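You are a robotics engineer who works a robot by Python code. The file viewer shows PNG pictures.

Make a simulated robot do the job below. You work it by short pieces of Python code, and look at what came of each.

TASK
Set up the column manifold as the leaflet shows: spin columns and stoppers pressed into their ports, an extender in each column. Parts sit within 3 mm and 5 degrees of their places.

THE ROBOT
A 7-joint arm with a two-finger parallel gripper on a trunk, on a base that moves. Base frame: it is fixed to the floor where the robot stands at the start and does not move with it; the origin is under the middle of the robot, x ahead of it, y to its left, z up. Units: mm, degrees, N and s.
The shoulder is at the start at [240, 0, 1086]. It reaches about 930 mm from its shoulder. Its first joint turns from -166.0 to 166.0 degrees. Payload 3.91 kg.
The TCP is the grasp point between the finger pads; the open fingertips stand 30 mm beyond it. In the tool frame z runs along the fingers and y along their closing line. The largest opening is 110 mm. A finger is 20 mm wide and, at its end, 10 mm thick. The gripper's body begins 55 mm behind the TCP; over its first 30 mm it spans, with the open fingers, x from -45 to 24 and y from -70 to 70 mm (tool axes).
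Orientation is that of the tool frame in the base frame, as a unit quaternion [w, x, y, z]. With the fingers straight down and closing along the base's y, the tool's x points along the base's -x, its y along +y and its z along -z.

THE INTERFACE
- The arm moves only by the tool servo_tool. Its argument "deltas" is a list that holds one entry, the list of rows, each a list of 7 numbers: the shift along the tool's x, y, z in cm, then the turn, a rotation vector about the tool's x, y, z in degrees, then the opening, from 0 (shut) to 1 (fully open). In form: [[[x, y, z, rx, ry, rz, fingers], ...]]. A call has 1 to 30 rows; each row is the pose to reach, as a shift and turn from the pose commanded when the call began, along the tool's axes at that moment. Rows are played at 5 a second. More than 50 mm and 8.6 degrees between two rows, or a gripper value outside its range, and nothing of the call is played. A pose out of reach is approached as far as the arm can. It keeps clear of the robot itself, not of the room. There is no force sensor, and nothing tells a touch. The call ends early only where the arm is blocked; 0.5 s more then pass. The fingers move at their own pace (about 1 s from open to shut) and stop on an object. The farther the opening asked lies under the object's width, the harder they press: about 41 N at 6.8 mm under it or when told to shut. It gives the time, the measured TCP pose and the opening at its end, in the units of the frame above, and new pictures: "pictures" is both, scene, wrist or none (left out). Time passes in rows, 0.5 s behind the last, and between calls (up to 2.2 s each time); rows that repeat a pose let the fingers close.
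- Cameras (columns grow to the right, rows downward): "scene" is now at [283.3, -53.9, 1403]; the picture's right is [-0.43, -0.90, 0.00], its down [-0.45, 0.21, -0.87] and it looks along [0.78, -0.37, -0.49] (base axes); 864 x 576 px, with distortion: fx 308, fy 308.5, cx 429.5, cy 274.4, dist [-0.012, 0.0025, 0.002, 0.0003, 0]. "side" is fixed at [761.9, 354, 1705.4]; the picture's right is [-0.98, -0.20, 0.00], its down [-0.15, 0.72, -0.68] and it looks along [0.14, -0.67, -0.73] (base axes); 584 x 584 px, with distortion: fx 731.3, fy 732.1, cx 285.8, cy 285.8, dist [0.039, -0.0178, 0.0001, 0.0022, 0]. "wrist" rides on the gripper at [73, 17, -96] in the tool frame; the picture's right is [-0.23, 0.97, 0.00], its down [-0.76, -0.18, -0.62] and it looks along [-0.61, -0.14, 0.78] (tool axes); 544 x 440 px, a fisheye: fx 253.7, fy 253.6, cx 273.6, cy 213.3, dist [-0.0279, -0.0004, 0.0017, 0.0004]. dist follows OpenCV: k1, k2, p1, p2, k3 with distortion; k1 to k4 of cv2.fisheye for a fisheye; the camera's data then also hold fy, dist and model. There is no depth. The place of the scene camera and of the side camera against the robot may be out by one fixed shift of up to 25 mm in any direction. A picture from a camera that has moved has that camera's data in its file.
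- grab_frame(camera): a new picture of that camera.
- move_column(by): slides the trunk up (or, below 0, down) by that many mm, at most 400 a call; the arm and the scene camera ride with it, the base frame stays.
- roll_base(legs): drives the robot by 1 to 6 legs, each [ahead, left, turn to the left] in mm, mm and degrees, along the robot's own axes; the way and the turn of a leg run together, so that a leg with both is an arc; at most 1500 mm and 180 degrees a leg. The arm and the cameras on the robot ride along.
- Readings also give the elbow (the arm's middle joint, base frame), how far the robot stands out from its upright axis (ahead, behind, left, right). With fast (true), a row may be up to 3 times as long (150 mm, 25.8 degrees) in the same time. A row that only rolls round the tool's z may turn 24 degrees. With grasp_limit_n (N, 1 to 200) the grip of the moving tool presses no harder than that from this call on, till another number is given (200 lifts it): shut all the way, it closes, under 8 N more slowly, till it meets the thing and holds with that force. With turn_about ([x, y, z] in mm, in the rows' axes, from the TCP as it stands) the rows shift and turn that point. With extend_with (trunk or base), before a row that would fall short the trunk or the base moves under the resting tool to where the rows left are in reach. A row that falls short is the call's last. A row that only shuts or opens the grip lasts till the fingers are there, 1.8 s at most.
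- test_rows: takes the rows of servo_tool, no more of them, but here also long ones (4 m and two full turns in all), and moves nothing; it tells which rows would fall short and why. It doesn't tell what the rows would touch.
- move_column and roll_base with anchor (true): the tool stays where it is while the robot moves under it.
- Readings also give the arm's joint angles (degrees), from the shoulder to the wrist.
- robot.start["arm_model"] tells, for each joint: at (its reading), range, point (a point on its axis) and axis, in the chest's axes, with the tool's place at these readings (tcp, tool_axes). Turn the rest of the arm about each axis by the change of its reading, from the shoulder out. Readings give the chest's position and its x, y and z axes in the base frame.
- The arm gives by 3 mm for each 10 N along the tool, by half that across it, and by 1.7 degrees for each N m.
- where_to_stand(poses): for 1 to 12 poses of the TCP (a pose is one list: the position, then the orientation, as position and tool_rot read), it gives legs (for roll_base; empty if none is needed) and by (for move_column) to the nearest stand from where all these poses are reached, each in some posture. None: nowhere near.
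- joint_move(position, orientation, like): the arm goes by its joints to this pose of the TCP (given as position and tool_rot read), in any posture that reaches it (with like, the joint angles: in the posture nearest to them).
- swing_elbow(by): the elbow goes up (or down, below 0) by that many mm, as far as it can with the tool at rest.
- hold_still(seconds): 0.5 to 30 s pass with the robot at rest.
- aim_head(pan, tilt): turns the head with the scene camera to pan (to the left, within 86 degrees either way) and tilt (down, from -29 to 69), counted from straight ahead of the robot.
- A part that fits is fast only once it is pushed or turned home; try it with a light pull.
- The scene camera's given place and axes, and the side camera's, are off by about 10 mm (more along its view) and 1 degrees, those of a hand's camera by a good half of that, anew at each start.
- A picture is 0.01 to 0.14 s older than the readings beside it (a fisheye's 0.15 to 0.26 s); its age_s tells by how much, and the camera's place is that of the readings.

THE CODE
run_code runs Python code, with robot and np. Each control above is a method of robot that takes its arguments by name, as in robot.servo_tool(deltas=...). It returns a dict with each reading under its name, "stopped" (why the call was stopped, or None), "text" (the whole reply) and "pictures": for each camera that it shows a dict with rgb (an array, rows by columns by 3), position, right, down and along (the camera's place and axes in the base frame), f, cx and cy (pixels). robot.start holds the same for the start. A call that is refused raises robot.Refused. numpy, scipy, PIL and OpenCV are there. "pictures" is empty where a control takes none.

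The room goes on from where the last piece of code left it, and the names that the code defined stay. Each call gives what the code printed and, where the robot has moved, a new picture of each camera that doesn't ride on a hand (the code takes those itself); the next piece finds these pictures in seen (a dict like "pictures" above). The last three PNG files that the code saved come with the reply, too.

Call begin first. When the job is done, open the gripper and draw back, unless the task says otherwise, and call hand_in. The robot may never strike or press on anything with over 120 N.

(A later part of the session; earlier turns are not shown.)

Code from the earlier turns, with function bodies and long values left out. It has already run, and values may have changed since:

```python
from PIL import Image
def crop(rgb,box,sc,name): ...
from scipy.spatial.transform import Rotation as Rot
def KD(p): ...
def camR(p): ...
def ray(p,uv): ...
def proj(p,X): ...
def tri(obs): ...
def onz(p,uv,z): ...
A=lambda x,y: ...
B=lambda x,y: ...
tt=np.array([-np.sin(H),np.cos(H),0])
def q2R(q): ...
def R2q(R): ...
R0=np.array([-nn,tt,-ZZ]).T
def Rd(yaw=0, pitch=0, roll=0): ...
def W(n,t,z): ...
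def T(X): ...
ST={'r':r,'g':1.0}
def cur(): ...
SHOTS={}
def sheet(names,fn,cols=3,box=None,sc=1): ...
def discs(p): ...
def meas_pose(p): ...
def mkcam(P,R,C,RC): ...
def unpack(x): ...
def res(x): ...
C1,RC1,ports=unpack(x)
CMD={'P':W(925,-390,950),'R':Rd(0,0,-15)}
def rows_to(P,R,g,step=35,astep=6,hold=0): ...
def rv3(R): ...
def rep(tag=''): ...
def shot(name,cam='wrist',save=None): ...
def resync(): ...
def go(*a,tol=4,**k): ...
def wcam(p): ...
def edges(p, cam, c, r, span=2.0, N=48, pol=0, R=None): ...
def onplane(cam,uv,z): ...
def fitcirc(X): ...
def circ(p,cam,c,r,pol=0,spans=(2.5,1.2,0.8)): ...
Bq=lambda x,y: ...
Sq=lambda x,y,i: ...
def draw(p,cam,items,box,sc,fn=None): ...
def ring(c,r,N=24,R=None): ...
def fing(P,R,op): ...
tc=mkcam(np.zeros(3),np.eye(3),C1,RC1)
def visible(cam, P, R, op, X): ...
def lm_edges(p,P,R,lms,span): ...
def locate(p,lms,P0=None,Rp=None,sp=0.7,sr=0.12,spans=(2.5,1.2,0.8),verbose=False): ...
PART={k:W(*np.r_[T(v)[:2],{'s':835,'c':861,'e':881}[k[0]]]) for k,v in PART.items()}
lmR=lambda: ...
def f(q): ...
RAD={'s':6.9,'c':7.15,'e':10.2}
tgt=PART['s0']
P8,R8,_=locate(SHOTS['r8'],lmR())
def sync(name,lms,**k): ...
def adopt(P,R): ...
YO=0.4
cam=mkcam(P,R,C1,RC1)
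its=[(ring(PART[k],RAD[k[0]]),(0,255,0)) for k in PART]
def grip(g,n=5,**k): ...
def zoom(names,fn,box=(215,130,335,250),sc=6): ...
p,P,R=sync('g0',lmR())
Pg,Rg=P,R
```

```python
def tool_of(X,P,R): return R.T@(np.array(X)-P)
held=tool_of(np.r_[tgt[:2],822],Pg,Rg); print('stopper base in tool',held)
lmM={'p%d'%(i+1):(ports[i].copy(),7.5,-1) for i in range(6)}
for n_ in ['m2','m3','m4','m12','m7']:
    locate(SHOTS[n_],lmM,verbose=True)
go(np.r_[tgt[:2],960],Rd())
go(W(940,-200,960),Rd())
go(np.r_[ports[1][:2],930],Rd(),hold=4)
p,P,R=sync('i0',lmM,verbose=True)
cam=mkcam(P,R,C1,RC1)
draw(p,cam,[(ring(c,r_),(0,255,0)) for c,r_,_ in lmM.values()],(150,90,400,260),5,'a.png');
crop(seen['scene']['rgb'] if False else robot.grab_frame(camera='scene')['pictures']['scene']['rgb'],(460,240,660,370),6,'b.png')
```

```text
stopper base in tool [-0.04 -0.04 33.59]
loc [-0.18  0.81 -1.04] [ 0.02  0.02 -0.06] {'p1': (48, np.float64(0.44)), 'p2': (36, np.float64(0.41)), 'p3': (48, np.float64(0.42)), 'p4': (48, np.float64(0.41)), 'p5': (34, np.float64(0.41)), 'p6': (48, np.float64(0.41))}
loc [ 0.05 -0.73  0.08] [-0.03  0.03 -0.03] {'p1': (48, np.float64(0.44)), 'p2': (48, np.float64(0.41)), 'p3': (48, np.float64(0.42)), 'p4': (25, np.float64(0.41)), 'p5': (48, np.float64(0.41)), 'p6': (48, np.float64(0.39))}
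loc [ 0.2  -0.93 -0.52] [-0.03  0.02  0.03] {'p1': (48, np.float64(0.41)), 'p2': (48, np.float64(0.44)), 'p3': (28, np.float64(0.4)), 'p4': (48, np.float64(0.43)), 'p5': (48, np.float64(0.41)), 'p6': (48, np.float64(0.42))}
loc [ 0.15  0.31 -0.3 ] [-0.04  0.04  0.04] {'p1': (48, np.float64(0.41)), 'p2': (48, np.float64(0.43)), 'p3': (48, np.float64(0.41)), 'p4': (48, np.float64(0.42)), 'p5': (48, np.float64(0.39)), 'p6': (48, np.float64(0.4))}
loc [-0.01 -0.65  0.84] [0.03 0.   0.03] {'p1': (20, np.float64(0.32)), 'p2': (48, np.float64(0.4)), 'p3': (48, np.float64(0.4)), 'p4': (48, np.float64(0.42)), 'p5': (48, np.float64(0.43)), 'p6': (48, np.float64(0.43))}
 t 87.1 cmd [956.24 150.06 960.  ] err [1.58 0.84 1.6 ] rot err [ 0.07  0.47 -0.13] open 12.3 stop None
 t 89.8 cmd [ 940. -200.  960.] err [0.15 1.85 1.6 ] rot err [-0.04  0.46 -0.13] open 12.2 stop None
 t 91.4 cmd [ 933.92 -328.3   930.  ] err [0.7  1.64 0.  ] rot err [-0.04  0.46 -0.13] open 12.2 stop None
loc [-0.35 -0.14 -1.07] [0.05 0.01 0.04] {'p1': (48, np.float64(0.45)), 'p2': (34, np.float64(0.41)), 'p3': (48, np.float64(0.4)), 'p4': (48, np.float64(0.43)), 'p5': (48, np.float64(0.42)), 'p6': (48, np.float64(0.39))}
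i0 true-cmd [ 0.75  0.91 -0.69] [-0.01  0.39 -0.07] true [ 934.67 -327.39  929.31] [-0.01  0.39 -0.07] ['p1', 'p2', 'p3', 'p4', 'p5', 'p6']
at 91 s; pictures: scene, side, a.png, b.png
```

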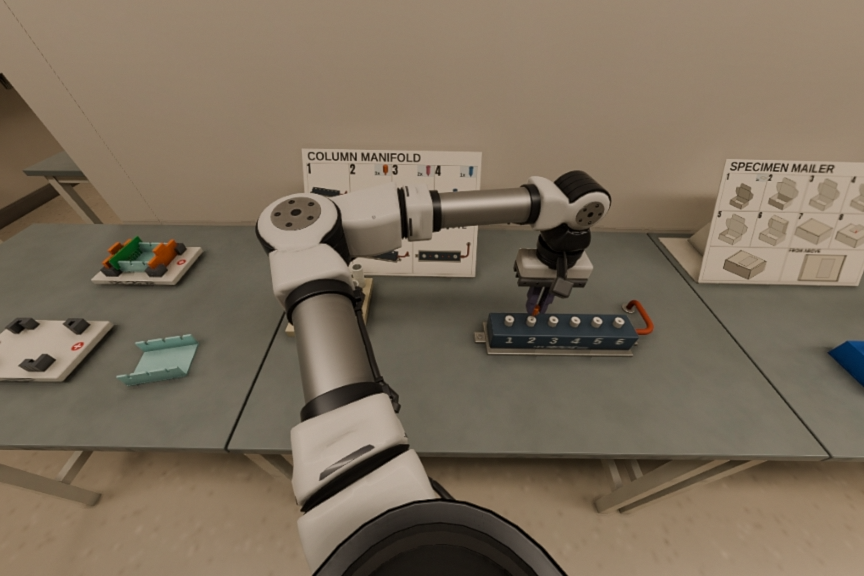

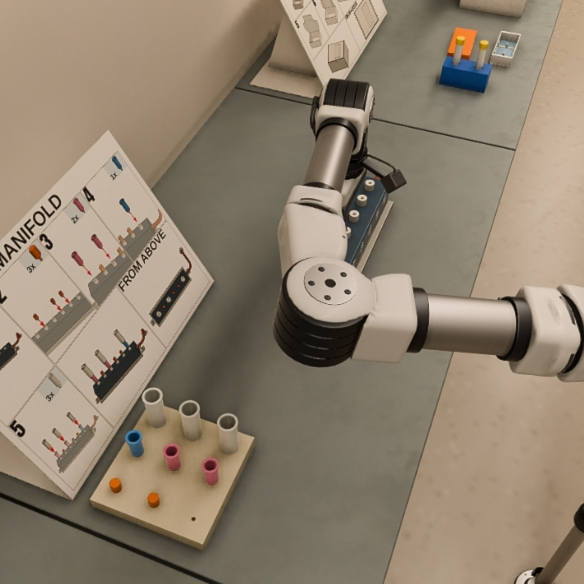

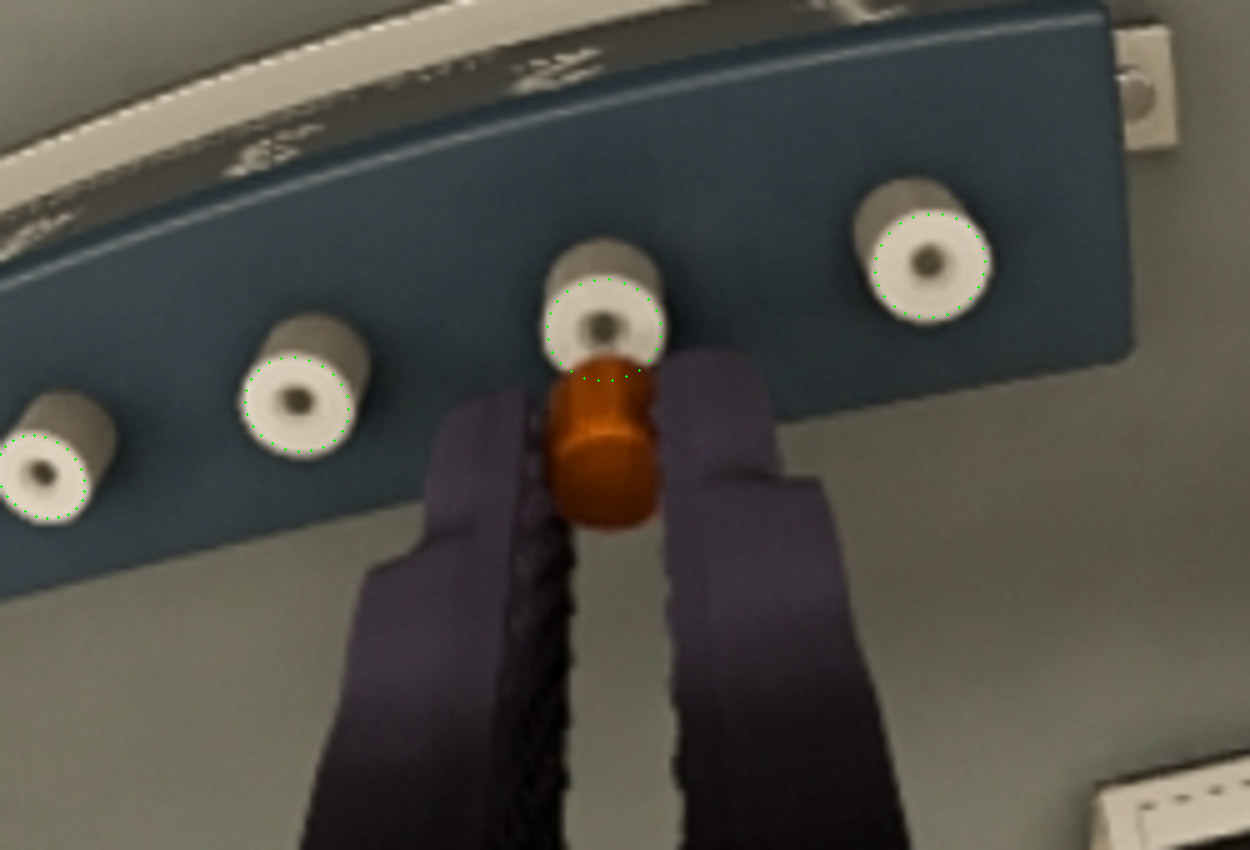

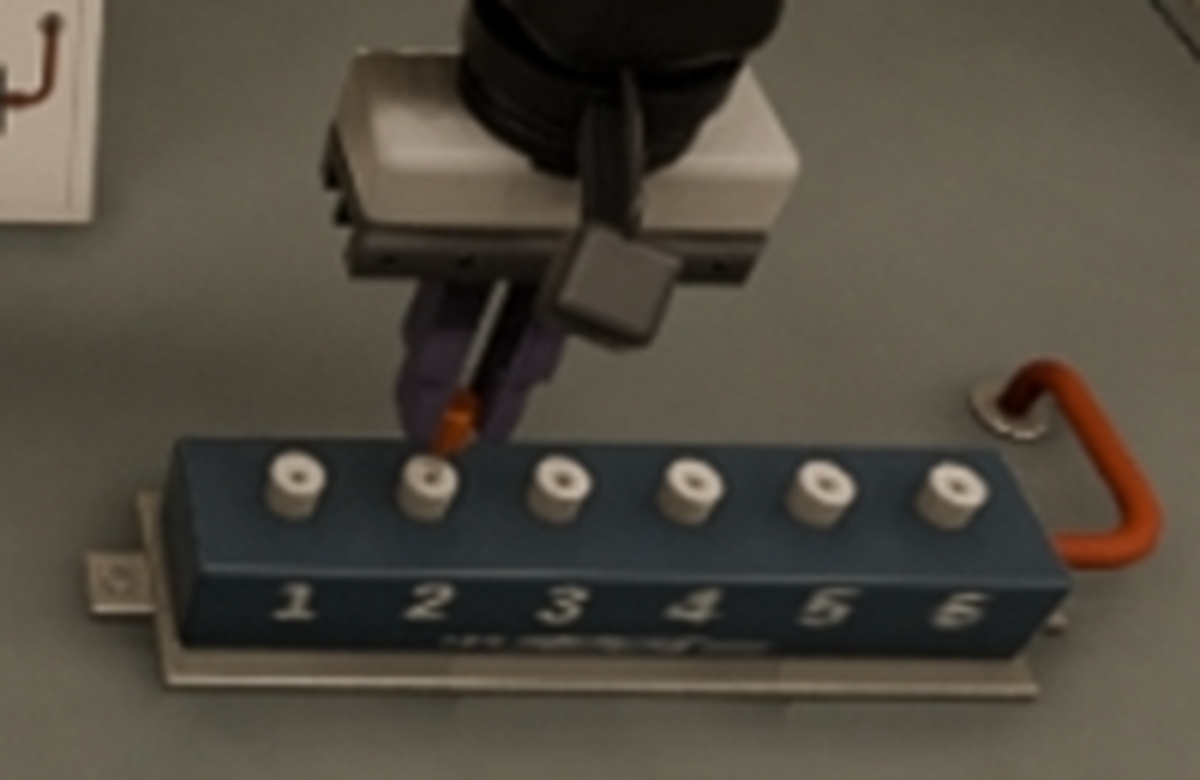

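```python
lmM={'p%d'%(i+1):(ports[i].copy(),7.9,-1) for i in range(6)}
def aim(X,heldpt,dz,R=None):
    R=Rd() if R is None else R
    return np.array(X)+[0,0,dz]-R@heldpt
def status(name,lms,X,heldpt):
    p=shot(name); P,R,E=locate(p,lms); p['P'],p['Rt']=P,R
    off=T(P+R@heldpt-X)
    print(name,'part-port',off,'defl',T(P-CMD['P']),'tilt',rv3(R@R0.T),len(E)); return P,R,off
adopt(P,R)
X=ports[1]
go(aim(X,held,14),Rd(),step=5,hold=3,quiet=True)
P,R,off=status('i1',lmM,X,held)
for it in range(3):
    if np.hypot(*off[:2])<0.25: break
    go(CMD['P']-W(off[0],off[1],0),hold=3,quiet=True); P,R,off=status('i1',lmM,X,held)
for k in range(3):
    go(CMD['P']+[0,0,-2.5],step=1.5,hold=3,quiet=True); P,R,off=status('j%d'%k,lmM,X,held)
zoom(['i1','j0','j1','j2'],'a.png',(235,130,305,230),6)
```

```text
i1 part-port [ 0.17  0.47 13.92] defl [ 0.15  0.47 -0.08] tilt [ 0.   -0.05 -0.07] 6
i1 part-port [ 0.15 -0.08 14.42] defl [0.29 0.38 0.42] tilt [ 0.01 -0.05 -0.07] 6
j0 part-port [ 0.04 -0.03 12.31] defl [0.14 0.45 0.81] tilt [-0.03 -0.12 -0.07] 6
j1 part-port [ 0.57 -0.14 10.61] defl [0.59 0.33 1.61] tilt [-0.01 -0.26 -0.04] 6
j2 part-port [ 1.18 -0.21  7.39] defl [1.07 0.29 0.89] tilt [-0.07 -0.48 -0.05] 6
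at 97 s; pictures: scene, side, a.png
```

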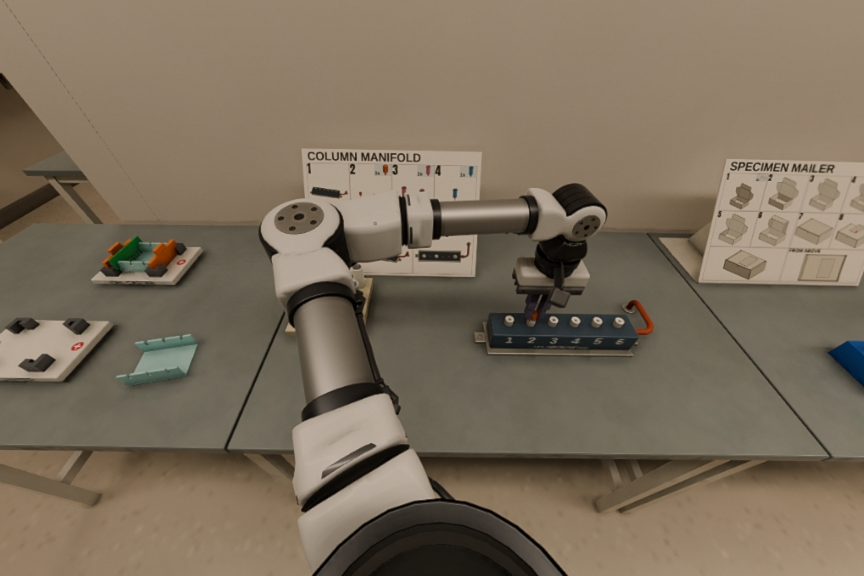

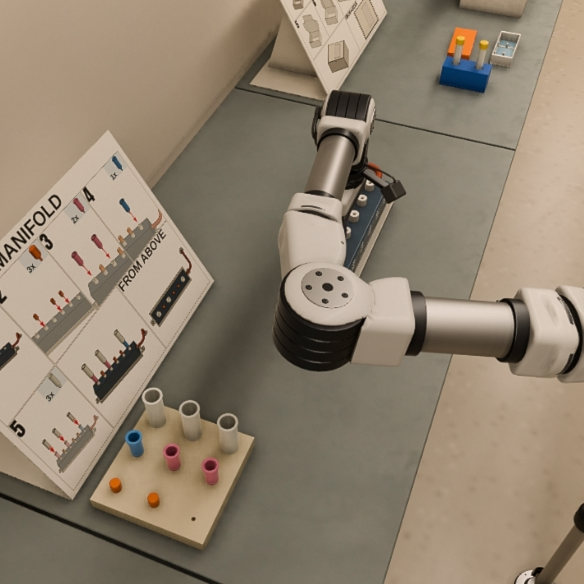

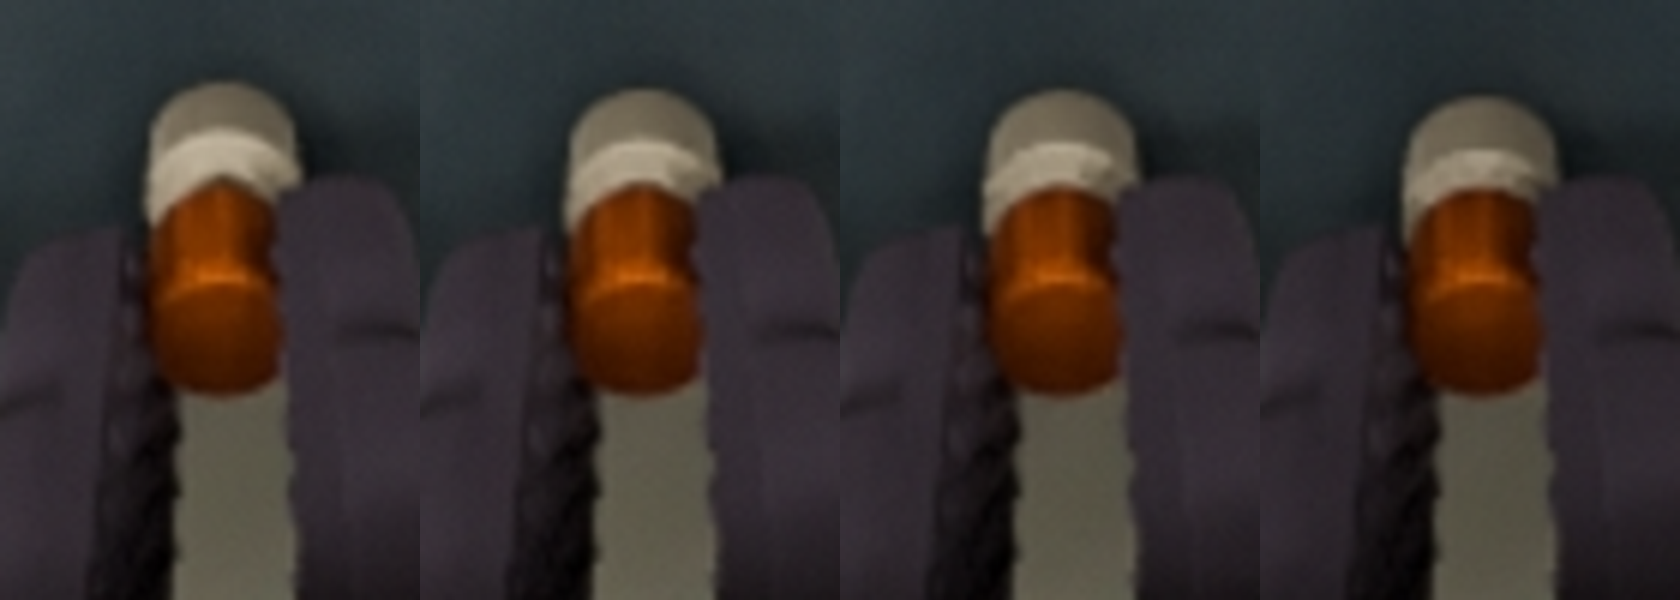

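```python
for k in range(3,7):
    go(CMD['P']+[0,0,-2.5],step=1.5,hold=3,quiet=True,tol=12); P,R,off=status('j%d'%k,lmM,X,held)
    if (P-CMD['P'])[2]>3.5: break
rep()
zoom(['j%d'%i for i in range(3,k+1)],'a.png',(235,130,305,230),6)
```

```text
j3 part-port [ 1.28 -0.21  4.96] defl [1.24 0.29 0.96] tilt [-0.06 -0.37 -0.07] 6
j4 part-port [ 1.64 -0.29  3.94] defl [1.47 0.2  2.44] tilt [-0.04 -0.58 -0.01] 6
j5 part-port [ 1.63 -0.29  3.91] defl [1.46 0.21 4.91] tilt [-0.06 -0.59 -0.01] 6
 t 100.2 cmd [ 933.7  -328.73  903.15] err [2.09 1.17 6.35] rot err [ 0.06 -0.68 -0.01] open 12.2 stop None
at 100 s; pictures: scene, side, a.png
```

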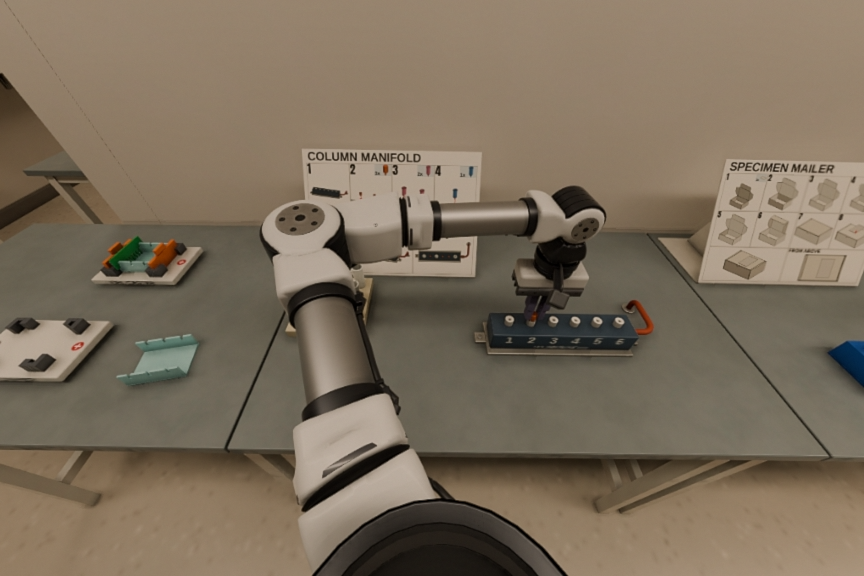

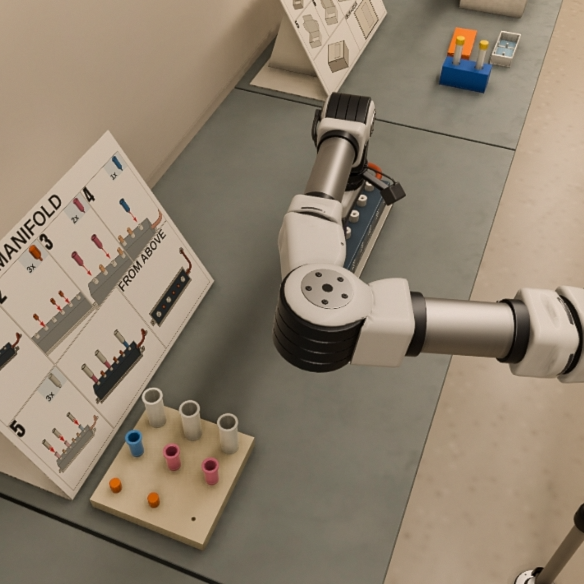

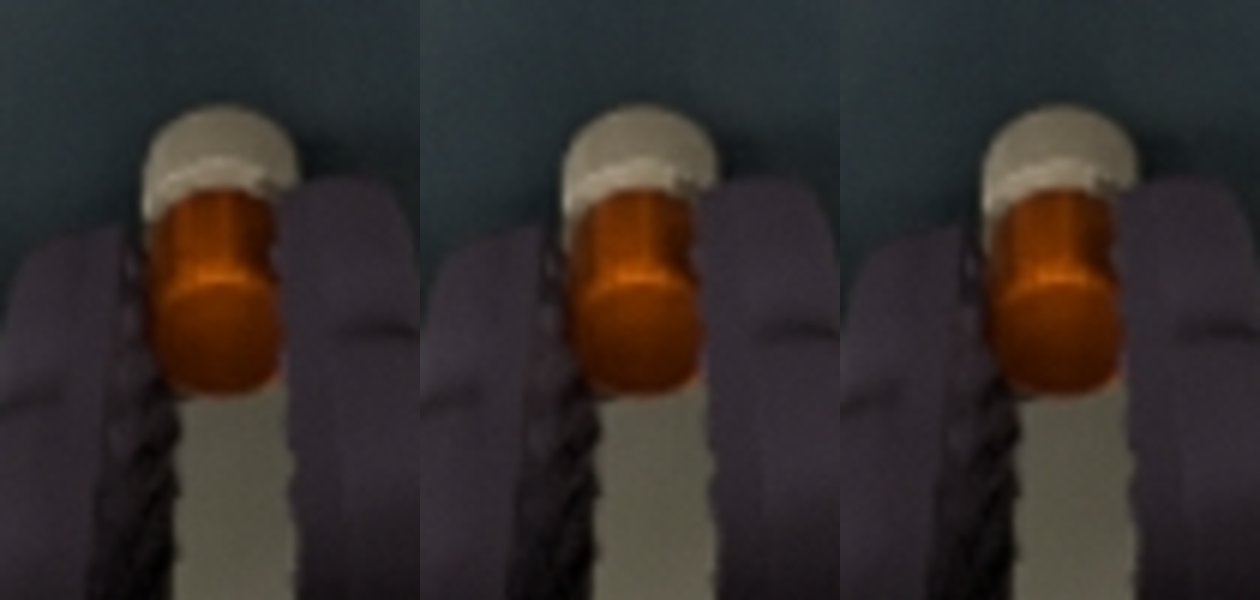

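```python
for k,dz in enumerate([5,3,3,3,4]):
    go(CMD['P']+[0,0,dz],step=1.5,hold=3,quiet=True,tol=12); P,R,off=status('k%d'%k,lmM,X,held)
zoom(['k%d'%i for i in range(5)],'a.png',(235,130,305,230),4)
go(CMD['P']+[0,0,60])
p=shot('sc','scene'); print(T(p['position']))
print(robot.test_rows(deltas=[rows_to(W(800,-300,1290),Rd(),0,step=1000,astep=90)])['text'])
```

```text
k0 part-port [ 1.62 -0.29  3.94] defl [ 1.51  0.2  -0.06] tilt [-0.03 -0.49 -0.02] 6
k1 part-port [ 1.16 -0.19  6.3 ] defl [ 1.05  0.3  -0.7 ] tilt [-0.04 -0.47 -0.07] 6
k2 part-port [ 1.15 -0.2   9.27] defl [ 1.12  0.28 -0.73] tilt [-0.01 -0.36 -0.03] 6
k3 part-port [ 0.18 -1.09 13.24] defl [ 0.3  -0.61  0.24] tilt [-0.02 -0.09 -0.08] 6
k4 part-port [-0.43 -0.49 17.5 ] defl [-0.29 -0.04  0.5 ] tilt [ 0.01 -0.06 -0.08] 6
 t 107.3 cmd [ 933.7  -328.73  981.15] err [-1.12  0.39 -0.85] rot err [-0.11 -0.01 -0.01] open 12.2 stop None
[ 559.87 -128.89 1358.9 ]
would fall short: row 1 (row 1: joint 2, 6 at its end (1 is at the shoulder); short by 30.0 mm and 0.0 degrees; the last pose is in reach with the trunk moved by 50.0 mm; with extend_with the robot looks for a place from which the rows are in reach)
at 107 s; pictures: scene, side, a.png
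```

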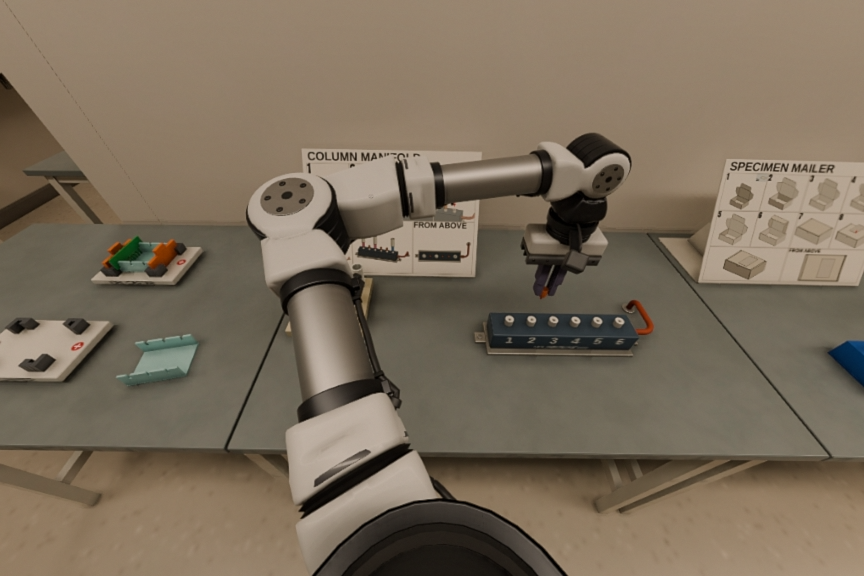

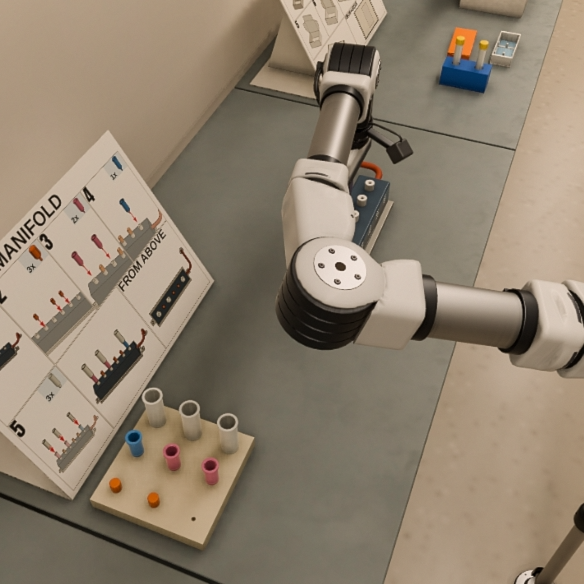

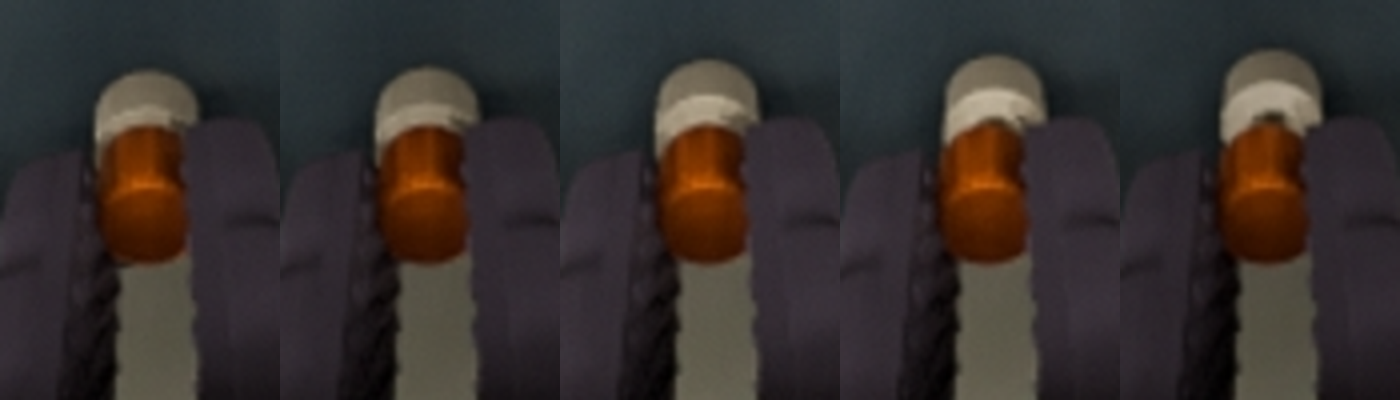

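```python
p=SHOTS['g2']; P,R,E=locate(p,lmR(),verbose=True); cam=mkcam(P,R,C1,RC1)
print('true',T(P),rv3(R@R0.T))
for z in(820,822,824):
    c,rr,e,n_=circ(p,cam,np.r_[tgt[:2],z],2.6,pol=1,spans=(2,1,.8)); print(z,T(c),rr,e,n_)
def heldmodel(P,R,base,L=17,r=7):
    return [(ring(P+R@base,r,R=R),(0,0,255)),(ring(P+R@(base-[0,0,L]),r,R=R),(0,255,0))]
ims=[]
for n_,lm in [('h2',None),('g2',None),('i1',1),('j5',1)]:
    p=SHOTS[n_]
    P,R=(p['P'],p['Rt']) if 'P' in p else locate(p,lmR())[:2]
    cam=mkcam(P,R,C1,RC1)
    its=heldmodel(P,R,held) if n_!='h2' else [(ring(np.r_[tgt[:2],822],7),(0,0,255)),(ring(tgt,7),(0,255,0))]
    if lm: its+=[(ring(ports[1],8),(255,0,0)),(ring(ports[1]-[0,0,12],8),(255,255,0))]
    ims.append(draw(p,cam,its,(250,135,295,210),10))
Image.fromarray(np.hstack(ims)).save('a.png')
```

```text
loc [-0.37 -0.71 -0.05] [ 0.01  0.05 -0.01] {'c0': (48, np.float64(0.01)), 'e0': (48, np.float64(-0.04)), 'e1': (23, np.float64(-0.12))}
true [956.33 149.97 901.87] [ 0.1  -0.14 -0.08]
820 [957.13 149.63 820.  ] 2.5664185892373927 0.08567098252015737 48
822 [956.29 149.84 822.  ] 2.5352569911785414 0.06860213861066433 48
824 [955.46 150.06 824.  ] 2.4997462416878125 0.09236971976177721 48
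at 107 s; pictures: a.png
```

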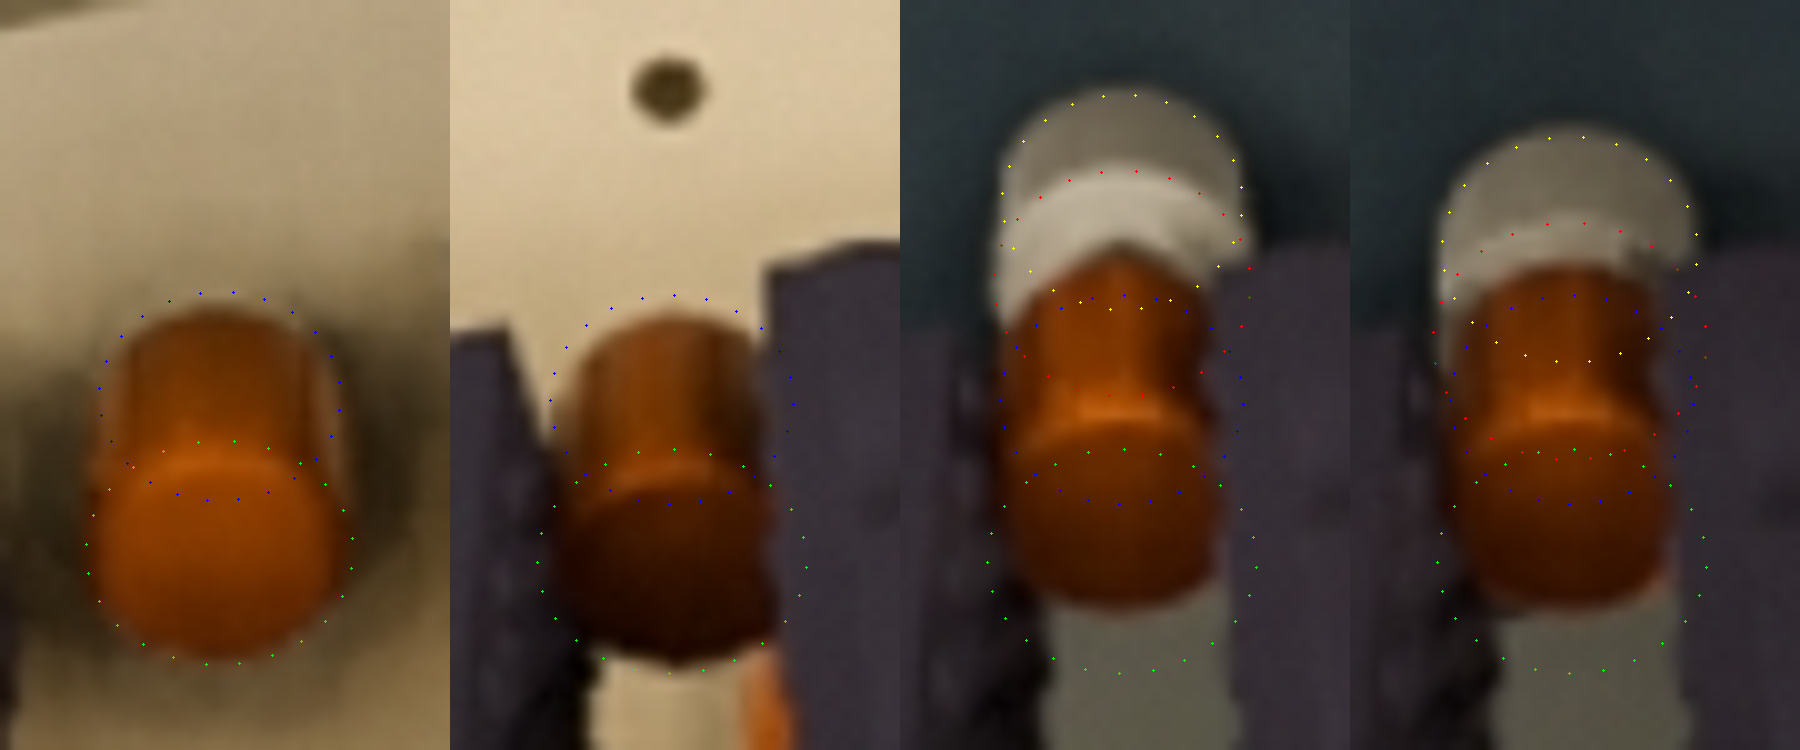

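```python
shot('t0'); r=robot.hold_still(seconds=4); shot('t1')
go(CMD['P']+W(0,80,0),step=35,hold=3); shot('t2')
go(CMD['P']+W(0,-80,0),step=35,hold=3); shot('t3')
ims=[draw(SHOTS[n_],tc,heldmodel(np.zeros(3),np.eye(3),held),(240,135,305,225),5) for n_ in ['g2','i0','k4','t0','t1','t2','t3']]
Image.fromarray(np.hstack(ims)).save('a.png')
p=shot('sc','scene'); crop(p['rgb'],(515,255,575,315),12,'b.png')
```

```text
t 112.5 cmd [ 933.7  -248.73  981.15] err [-0.59 -1.79  1.65] rot err [-0.11 -0.01 -0.01] open 12.2 stop None
 t 113.8 cmd [ 933.7  -328.73  981.15] err [-1.8   0.77 -0.25] rot err [-0.11 -0.01 -0.01] open 12.2 stop None
at 114 s; pictures: scene, side, b.png
```

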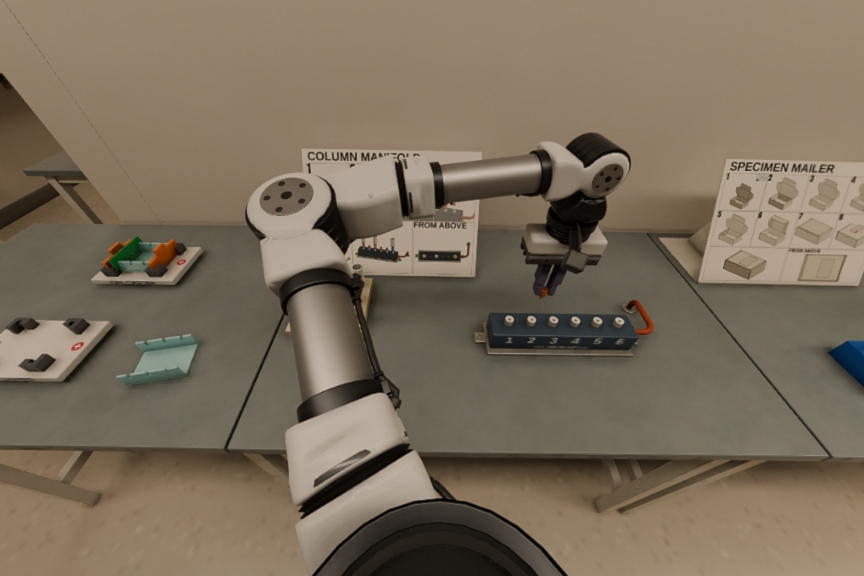

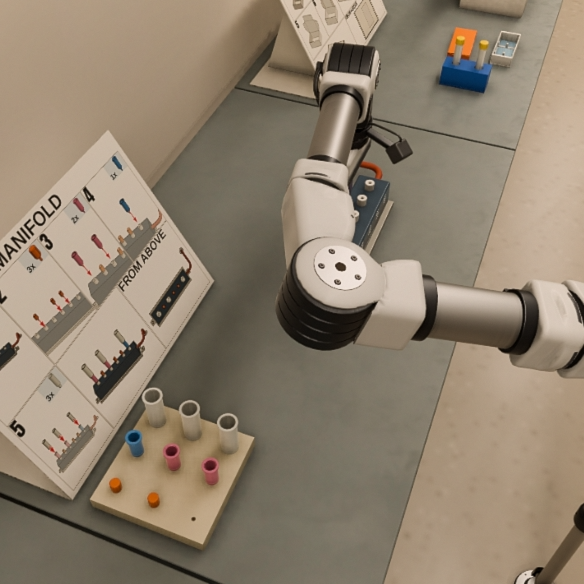

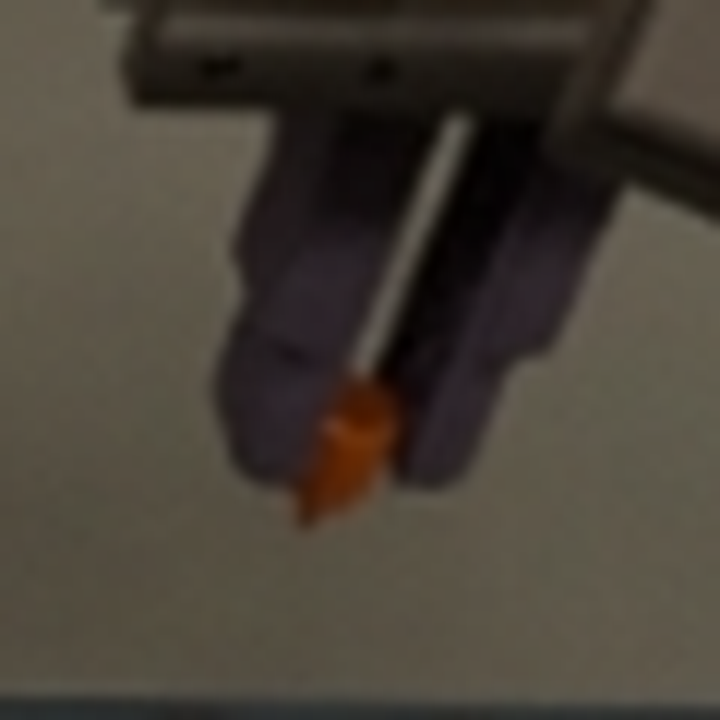

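```python
Image.fromarray(np.hstack(ims)).save('cmp1.png')
```

```text
at 114 s; pictures: none, as the robot has not moved
```

View /workdir/runs/start0/cmp1.png

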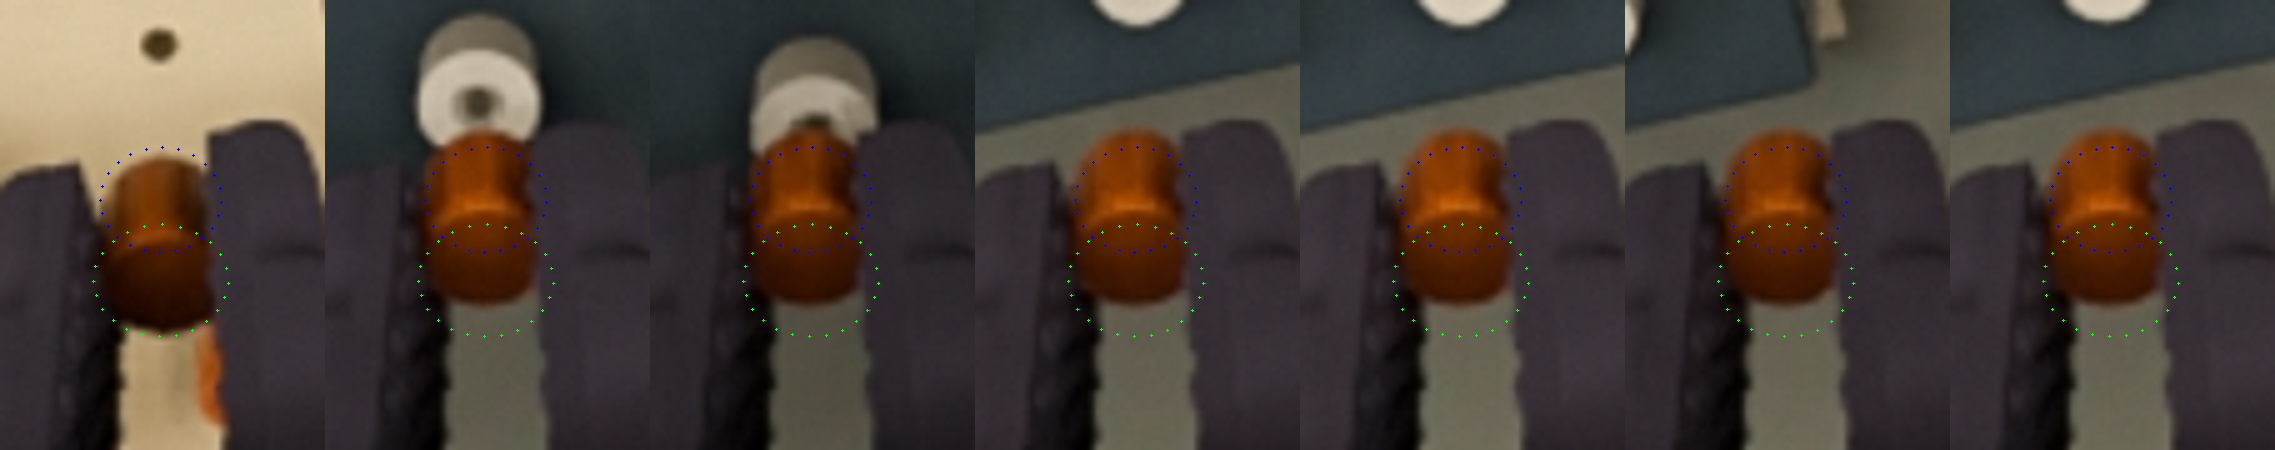

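```python
held=np.array([1.55,0.25,36.6])
def align(X,heldpt,dz,lms,tol=0.25,name='al'):
    go(aim(X,heldpt,dz)-ST.get('bias',np.zeros(3)),Rd(),step=12,hold=3,quiet=True)
    P,R,off=status(name,lms,X,heldpt)
    for it in range(4):
        if np.hypot(*off[:2])<tol: break
        go(CMD['P']-0.8*W(off[0],off[1],0),hold=3,quiet=True); P,R,off=status(name,lms,X,heldpt)
    return P,R,off
P,R,off=align(X,held,12,lmM)
go(CMD['P']+[0,0,-7],step=2,hold=3,quiet=True); P,R,off=status('j0',lmM,X,held)
for k in range(1,8):
    go(CMD['P']+[0,0,-2],step=1,hold=3,quiet=True,tol=15); P,R,off=status('j%d'%k,lmM,X,held)
    if (P-CMD['P'])[2]>8.5: break
rep()
zoom(['j%d'%i for i in range(k+1)],'a.png',(245,130,300,215),4)
```

```text
al part-port [-0.   -0.31 12.06] defl [-0.05 -0.33  0.06] tilt [ 0.03 -0.07 -0.05] 6
al part-port [-0.02 -0.28 12.45] defl [-0.07 -0.55  0.45] tilt [ 0.02 -0.08 -0.06] 6
al part-port [ 0.02  0.71 12.27] defl [0.   0.26 0.27] tilt [-0.04 -0.01 -0.08] 6
al part-port [-0.03 -0.43 12.29] defl [-0.05 -0.34  0.29] tilt [ 0.01 -0.05 -0.08] 6
al part-port [ 0.01 -0.32 12.37] defl [-0.04 -0.57  0.37] tilt [ 0.02 -0.05 -0.06] 6
j0 part-port [-0.   -0.2   5.33] defl [-0.05 -0.45  0.34] tilt [-0.   -0.06 -0.08] 6
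j1 part-port [ 0.11 -0.22  3.28] defl [ 0.05 -0.45  0.28] tilt [-0.03 -0.05 -0.09] 6
j2 part-port [ 0.1  -0.21  1.35] defl [ 0.09 -0.45  0.35] tilt [ 0.    0.01 -0.09] 6
j3 part-port [ 0.07 -0.02  0.9 ] defl [-0.01 -0.28  1.91] tilt [ 0.03 -0.09 -0.07] 6
j4 part-port [ 0.02 -0.01  0.98] defl [-0.15 -0.26  3.98] tilt [ 0.01 -0.24 -0.06] 6
j5 part-port [ 0.01 -0.    0.97] defl [-0.17 -0.25  5.98] tilt [-0.   -0.26 -0.06] 6
j6 part-port [ 0.03 -0.    0.92] defl [-0.21 -0.23  7.93] tilt [-0.04 -0.34 -0.07] 6
j7 part-port [ 0.09 -0.03  0.77] defl [-0.15 -0.22  9.77] tilt [-0.09 -0.34 -0.08] 6
 t 128.5 cmd [ 935.49 -328.31  898.17] err [-0.65 -0.14 11.03] rot err [-0.2  -0.36 -0.13] open 12.2 stop None
at 129 s; pictures: scene, side, a.png
```

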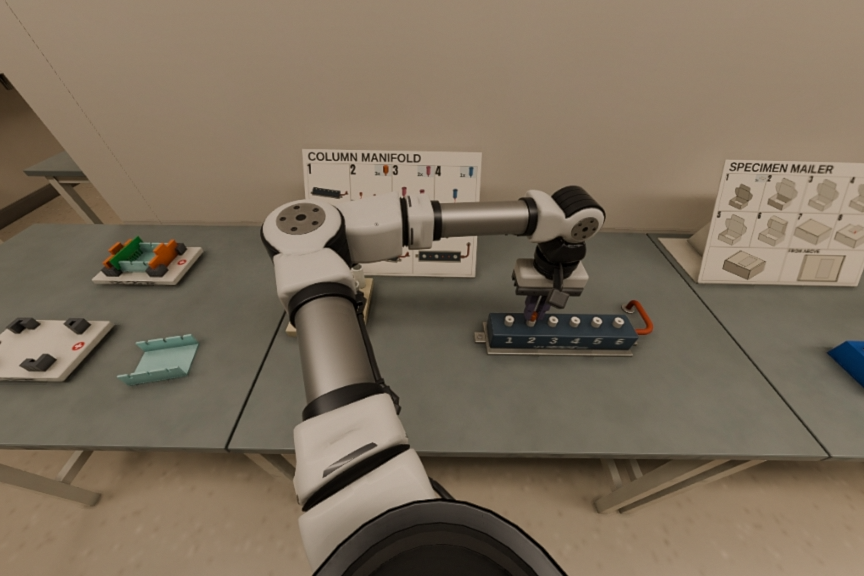

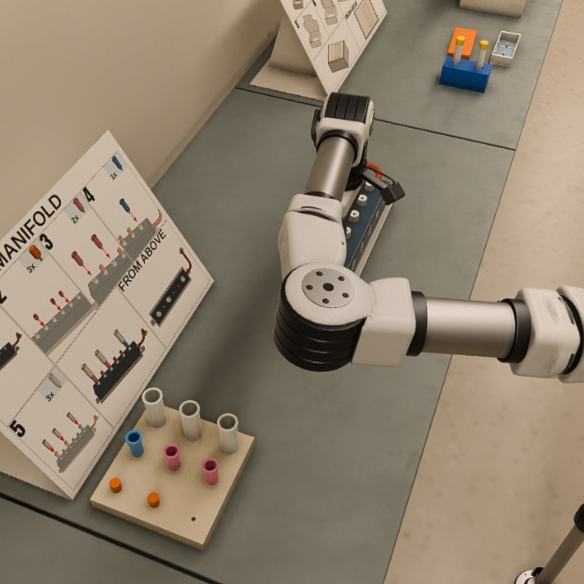

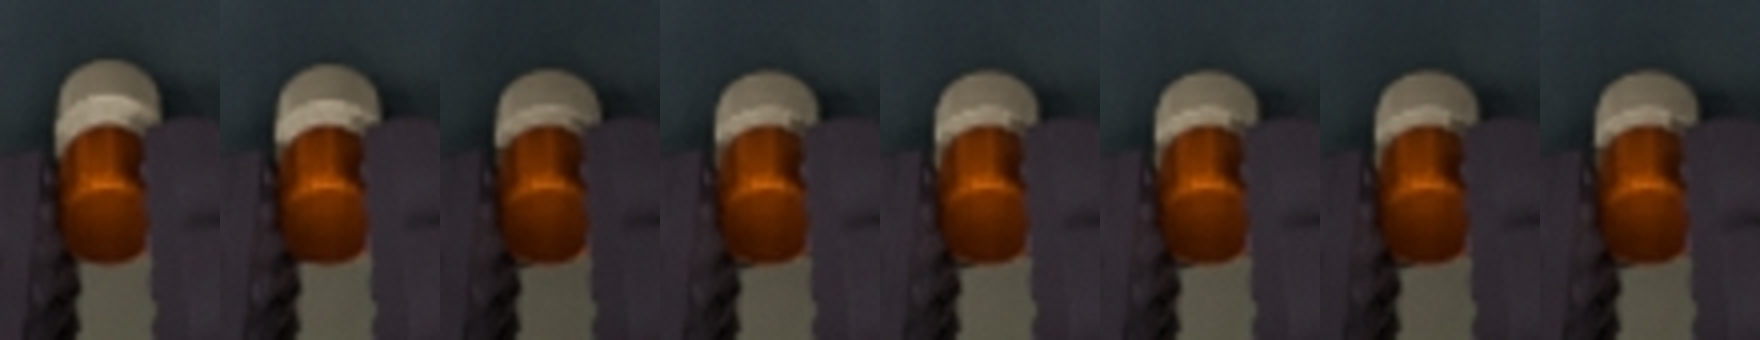

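```python
go(CMD['P']+[0,0,9.5],step=2,hold=3,quiet=True,tol=15); P,R,off=status('k0',lmM,X,held)
for k in range(1,4):
    go(CMD['P']+[0,0,0.8],step=1,hold=3,quiet=True,tol=15); P,R,off=status('k%d'%k,lmM,X,held)
zoom(['k%d'%i for i in range(k+1)],'a.png',(245,130,300,215),6)
```

```text
k0 part-port [ 0.06 -0.02  0.87] defl [-0.06 -0.27  0.38] tilt [ 0.   -0.15 -0.07] 6
k1 part-port [ 0.07 -0.02  0.88] defl [ 0.   -0.27 -0.42] tilt [ 0.01 -0.08 -0.08] 6
k2 part-port [ 0.07 -0.02  0.88] defl [-0.   -0.28 -1.22] tilt [ 0.01 -0.08 -0.07] 6
k3 part-port [ 0.06 -0.02  0.88] defl [ 0.01 -0.28 -2.02] tilt [ 0.02 -0.06 -0.07] 6
at 133 s; pictures: scene, side, a.png
```

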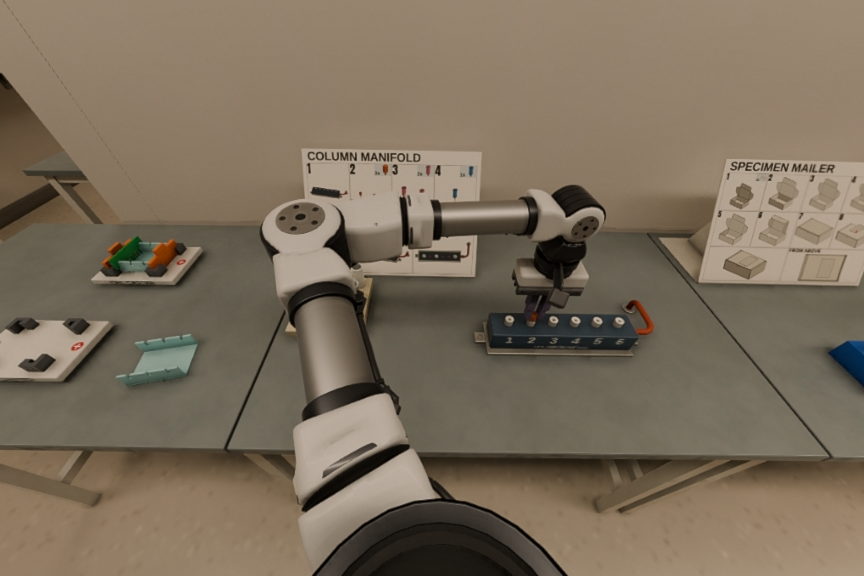

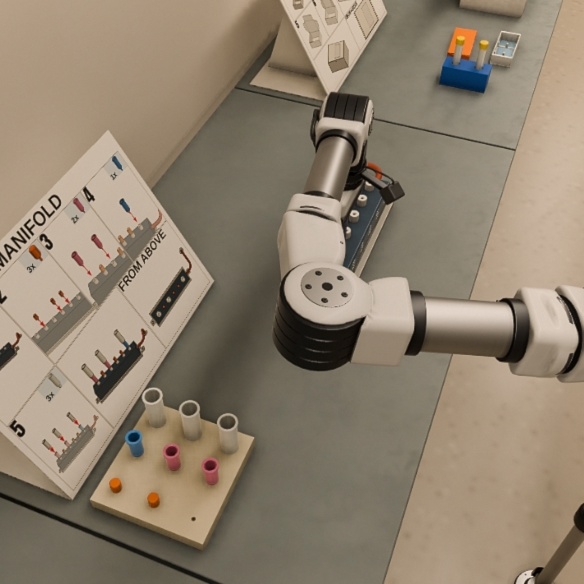

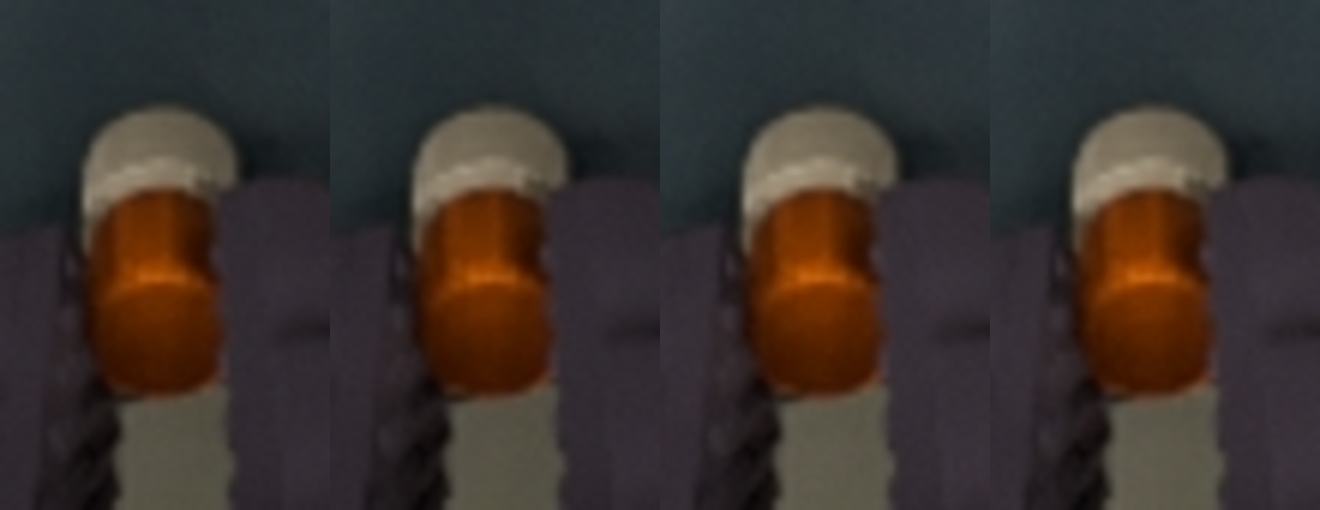

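```python
go(CMD['P']+[0,0,-10],step=2,hold=3,quiet=True,tol=15); P,R,off=status('k4',lmM,X,held)
go(CMD['P']+[0,0,7.3],step=2,hold=2,quiet=True,tol=15); P,R,off=status('k5',lmM,X,held)
grip(28/110,4)
go(CMD['P']+[0,0,35],step=8,hold=3,quiet=True)
del lmM['p2']
p,P,R=sync('d0',lmM); cam=mkcam(P,R,C1,RC1)
print(T(circ(p,cam,ports[1]+[0,0,17],6.9,spans=(1.5,1,.8))[0]-ports[1]))
draw(p,cam,[(ring(ports[1]+[0,0,17],7),(0,255,0))],(200,100,360,230),6,'a.png')
go(W(935,-300,965),Rd())
go(W(1000,150,965),Rd())
tgt=PART['s1']
go(np.r_[tgt[:2],885]-YO*tt,Rd(),hold=4)
p,P,R=sync('h0',lmR())
crop(p['rgb'],(150,20,400,260),4,'b.png')
```

```text
k4 part-port [-0.   -0.01  0.94] defl [-0.25 -0.24  8.05] tilt [-0.02 -0.35 -0.06] 6
k5 part-port [ 0.03 -0.02  0.92] defl [-0.09 -0.28  0.72] tilt [ 0.03 -0.16 -0.07] 6
grip t 137.3 cmd [ 935.49 -328.31  907.37] err [-1.77 -0.14  1.93] rot err [ 0.02 -0.23 -0.13] open 28.3 stop None
d0 true-cmd [-0.5   0.69  0.82] [ 0.07 -0.23 -0.04] true [ 934.98 -327.62  943.19] [ 0.07 -0.23 -0.04] ['p1', 'p3', 'p4', 'p5', 'p6']
[ 0.36 -0.23 17.  ]
 t 139.9 cmd [ 935. -300.  965.] err [-2.27  0.23  2.  ] rot err [ 0.02 -0.23 -0.13] open 28.3 stop None
 t 143.1 cmd [1000.  150.  965.] err [-1.24 -0.78  1.7 ] rot err [-0.1  -0.12 -0.13] open 28.3 stop None
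 t 144.5 cmd [1010.98  149.68  885.  ] err [-0.63  0.62  1.6 ] rot err [ 0.02 -0.23 -0.13] open 28.3 stop None
h0 true-cmd [-0.29 -0.78  1.45] [ 0.   -0.18 -0.01] true [1010.69  148.9   886.45] [ 0.   -0.18 -0.01] ['s1', 's2', 'c0', 'c1', 'e0', 'e1']
at 145 s; pictures: scene, side, a.png, b.png
```

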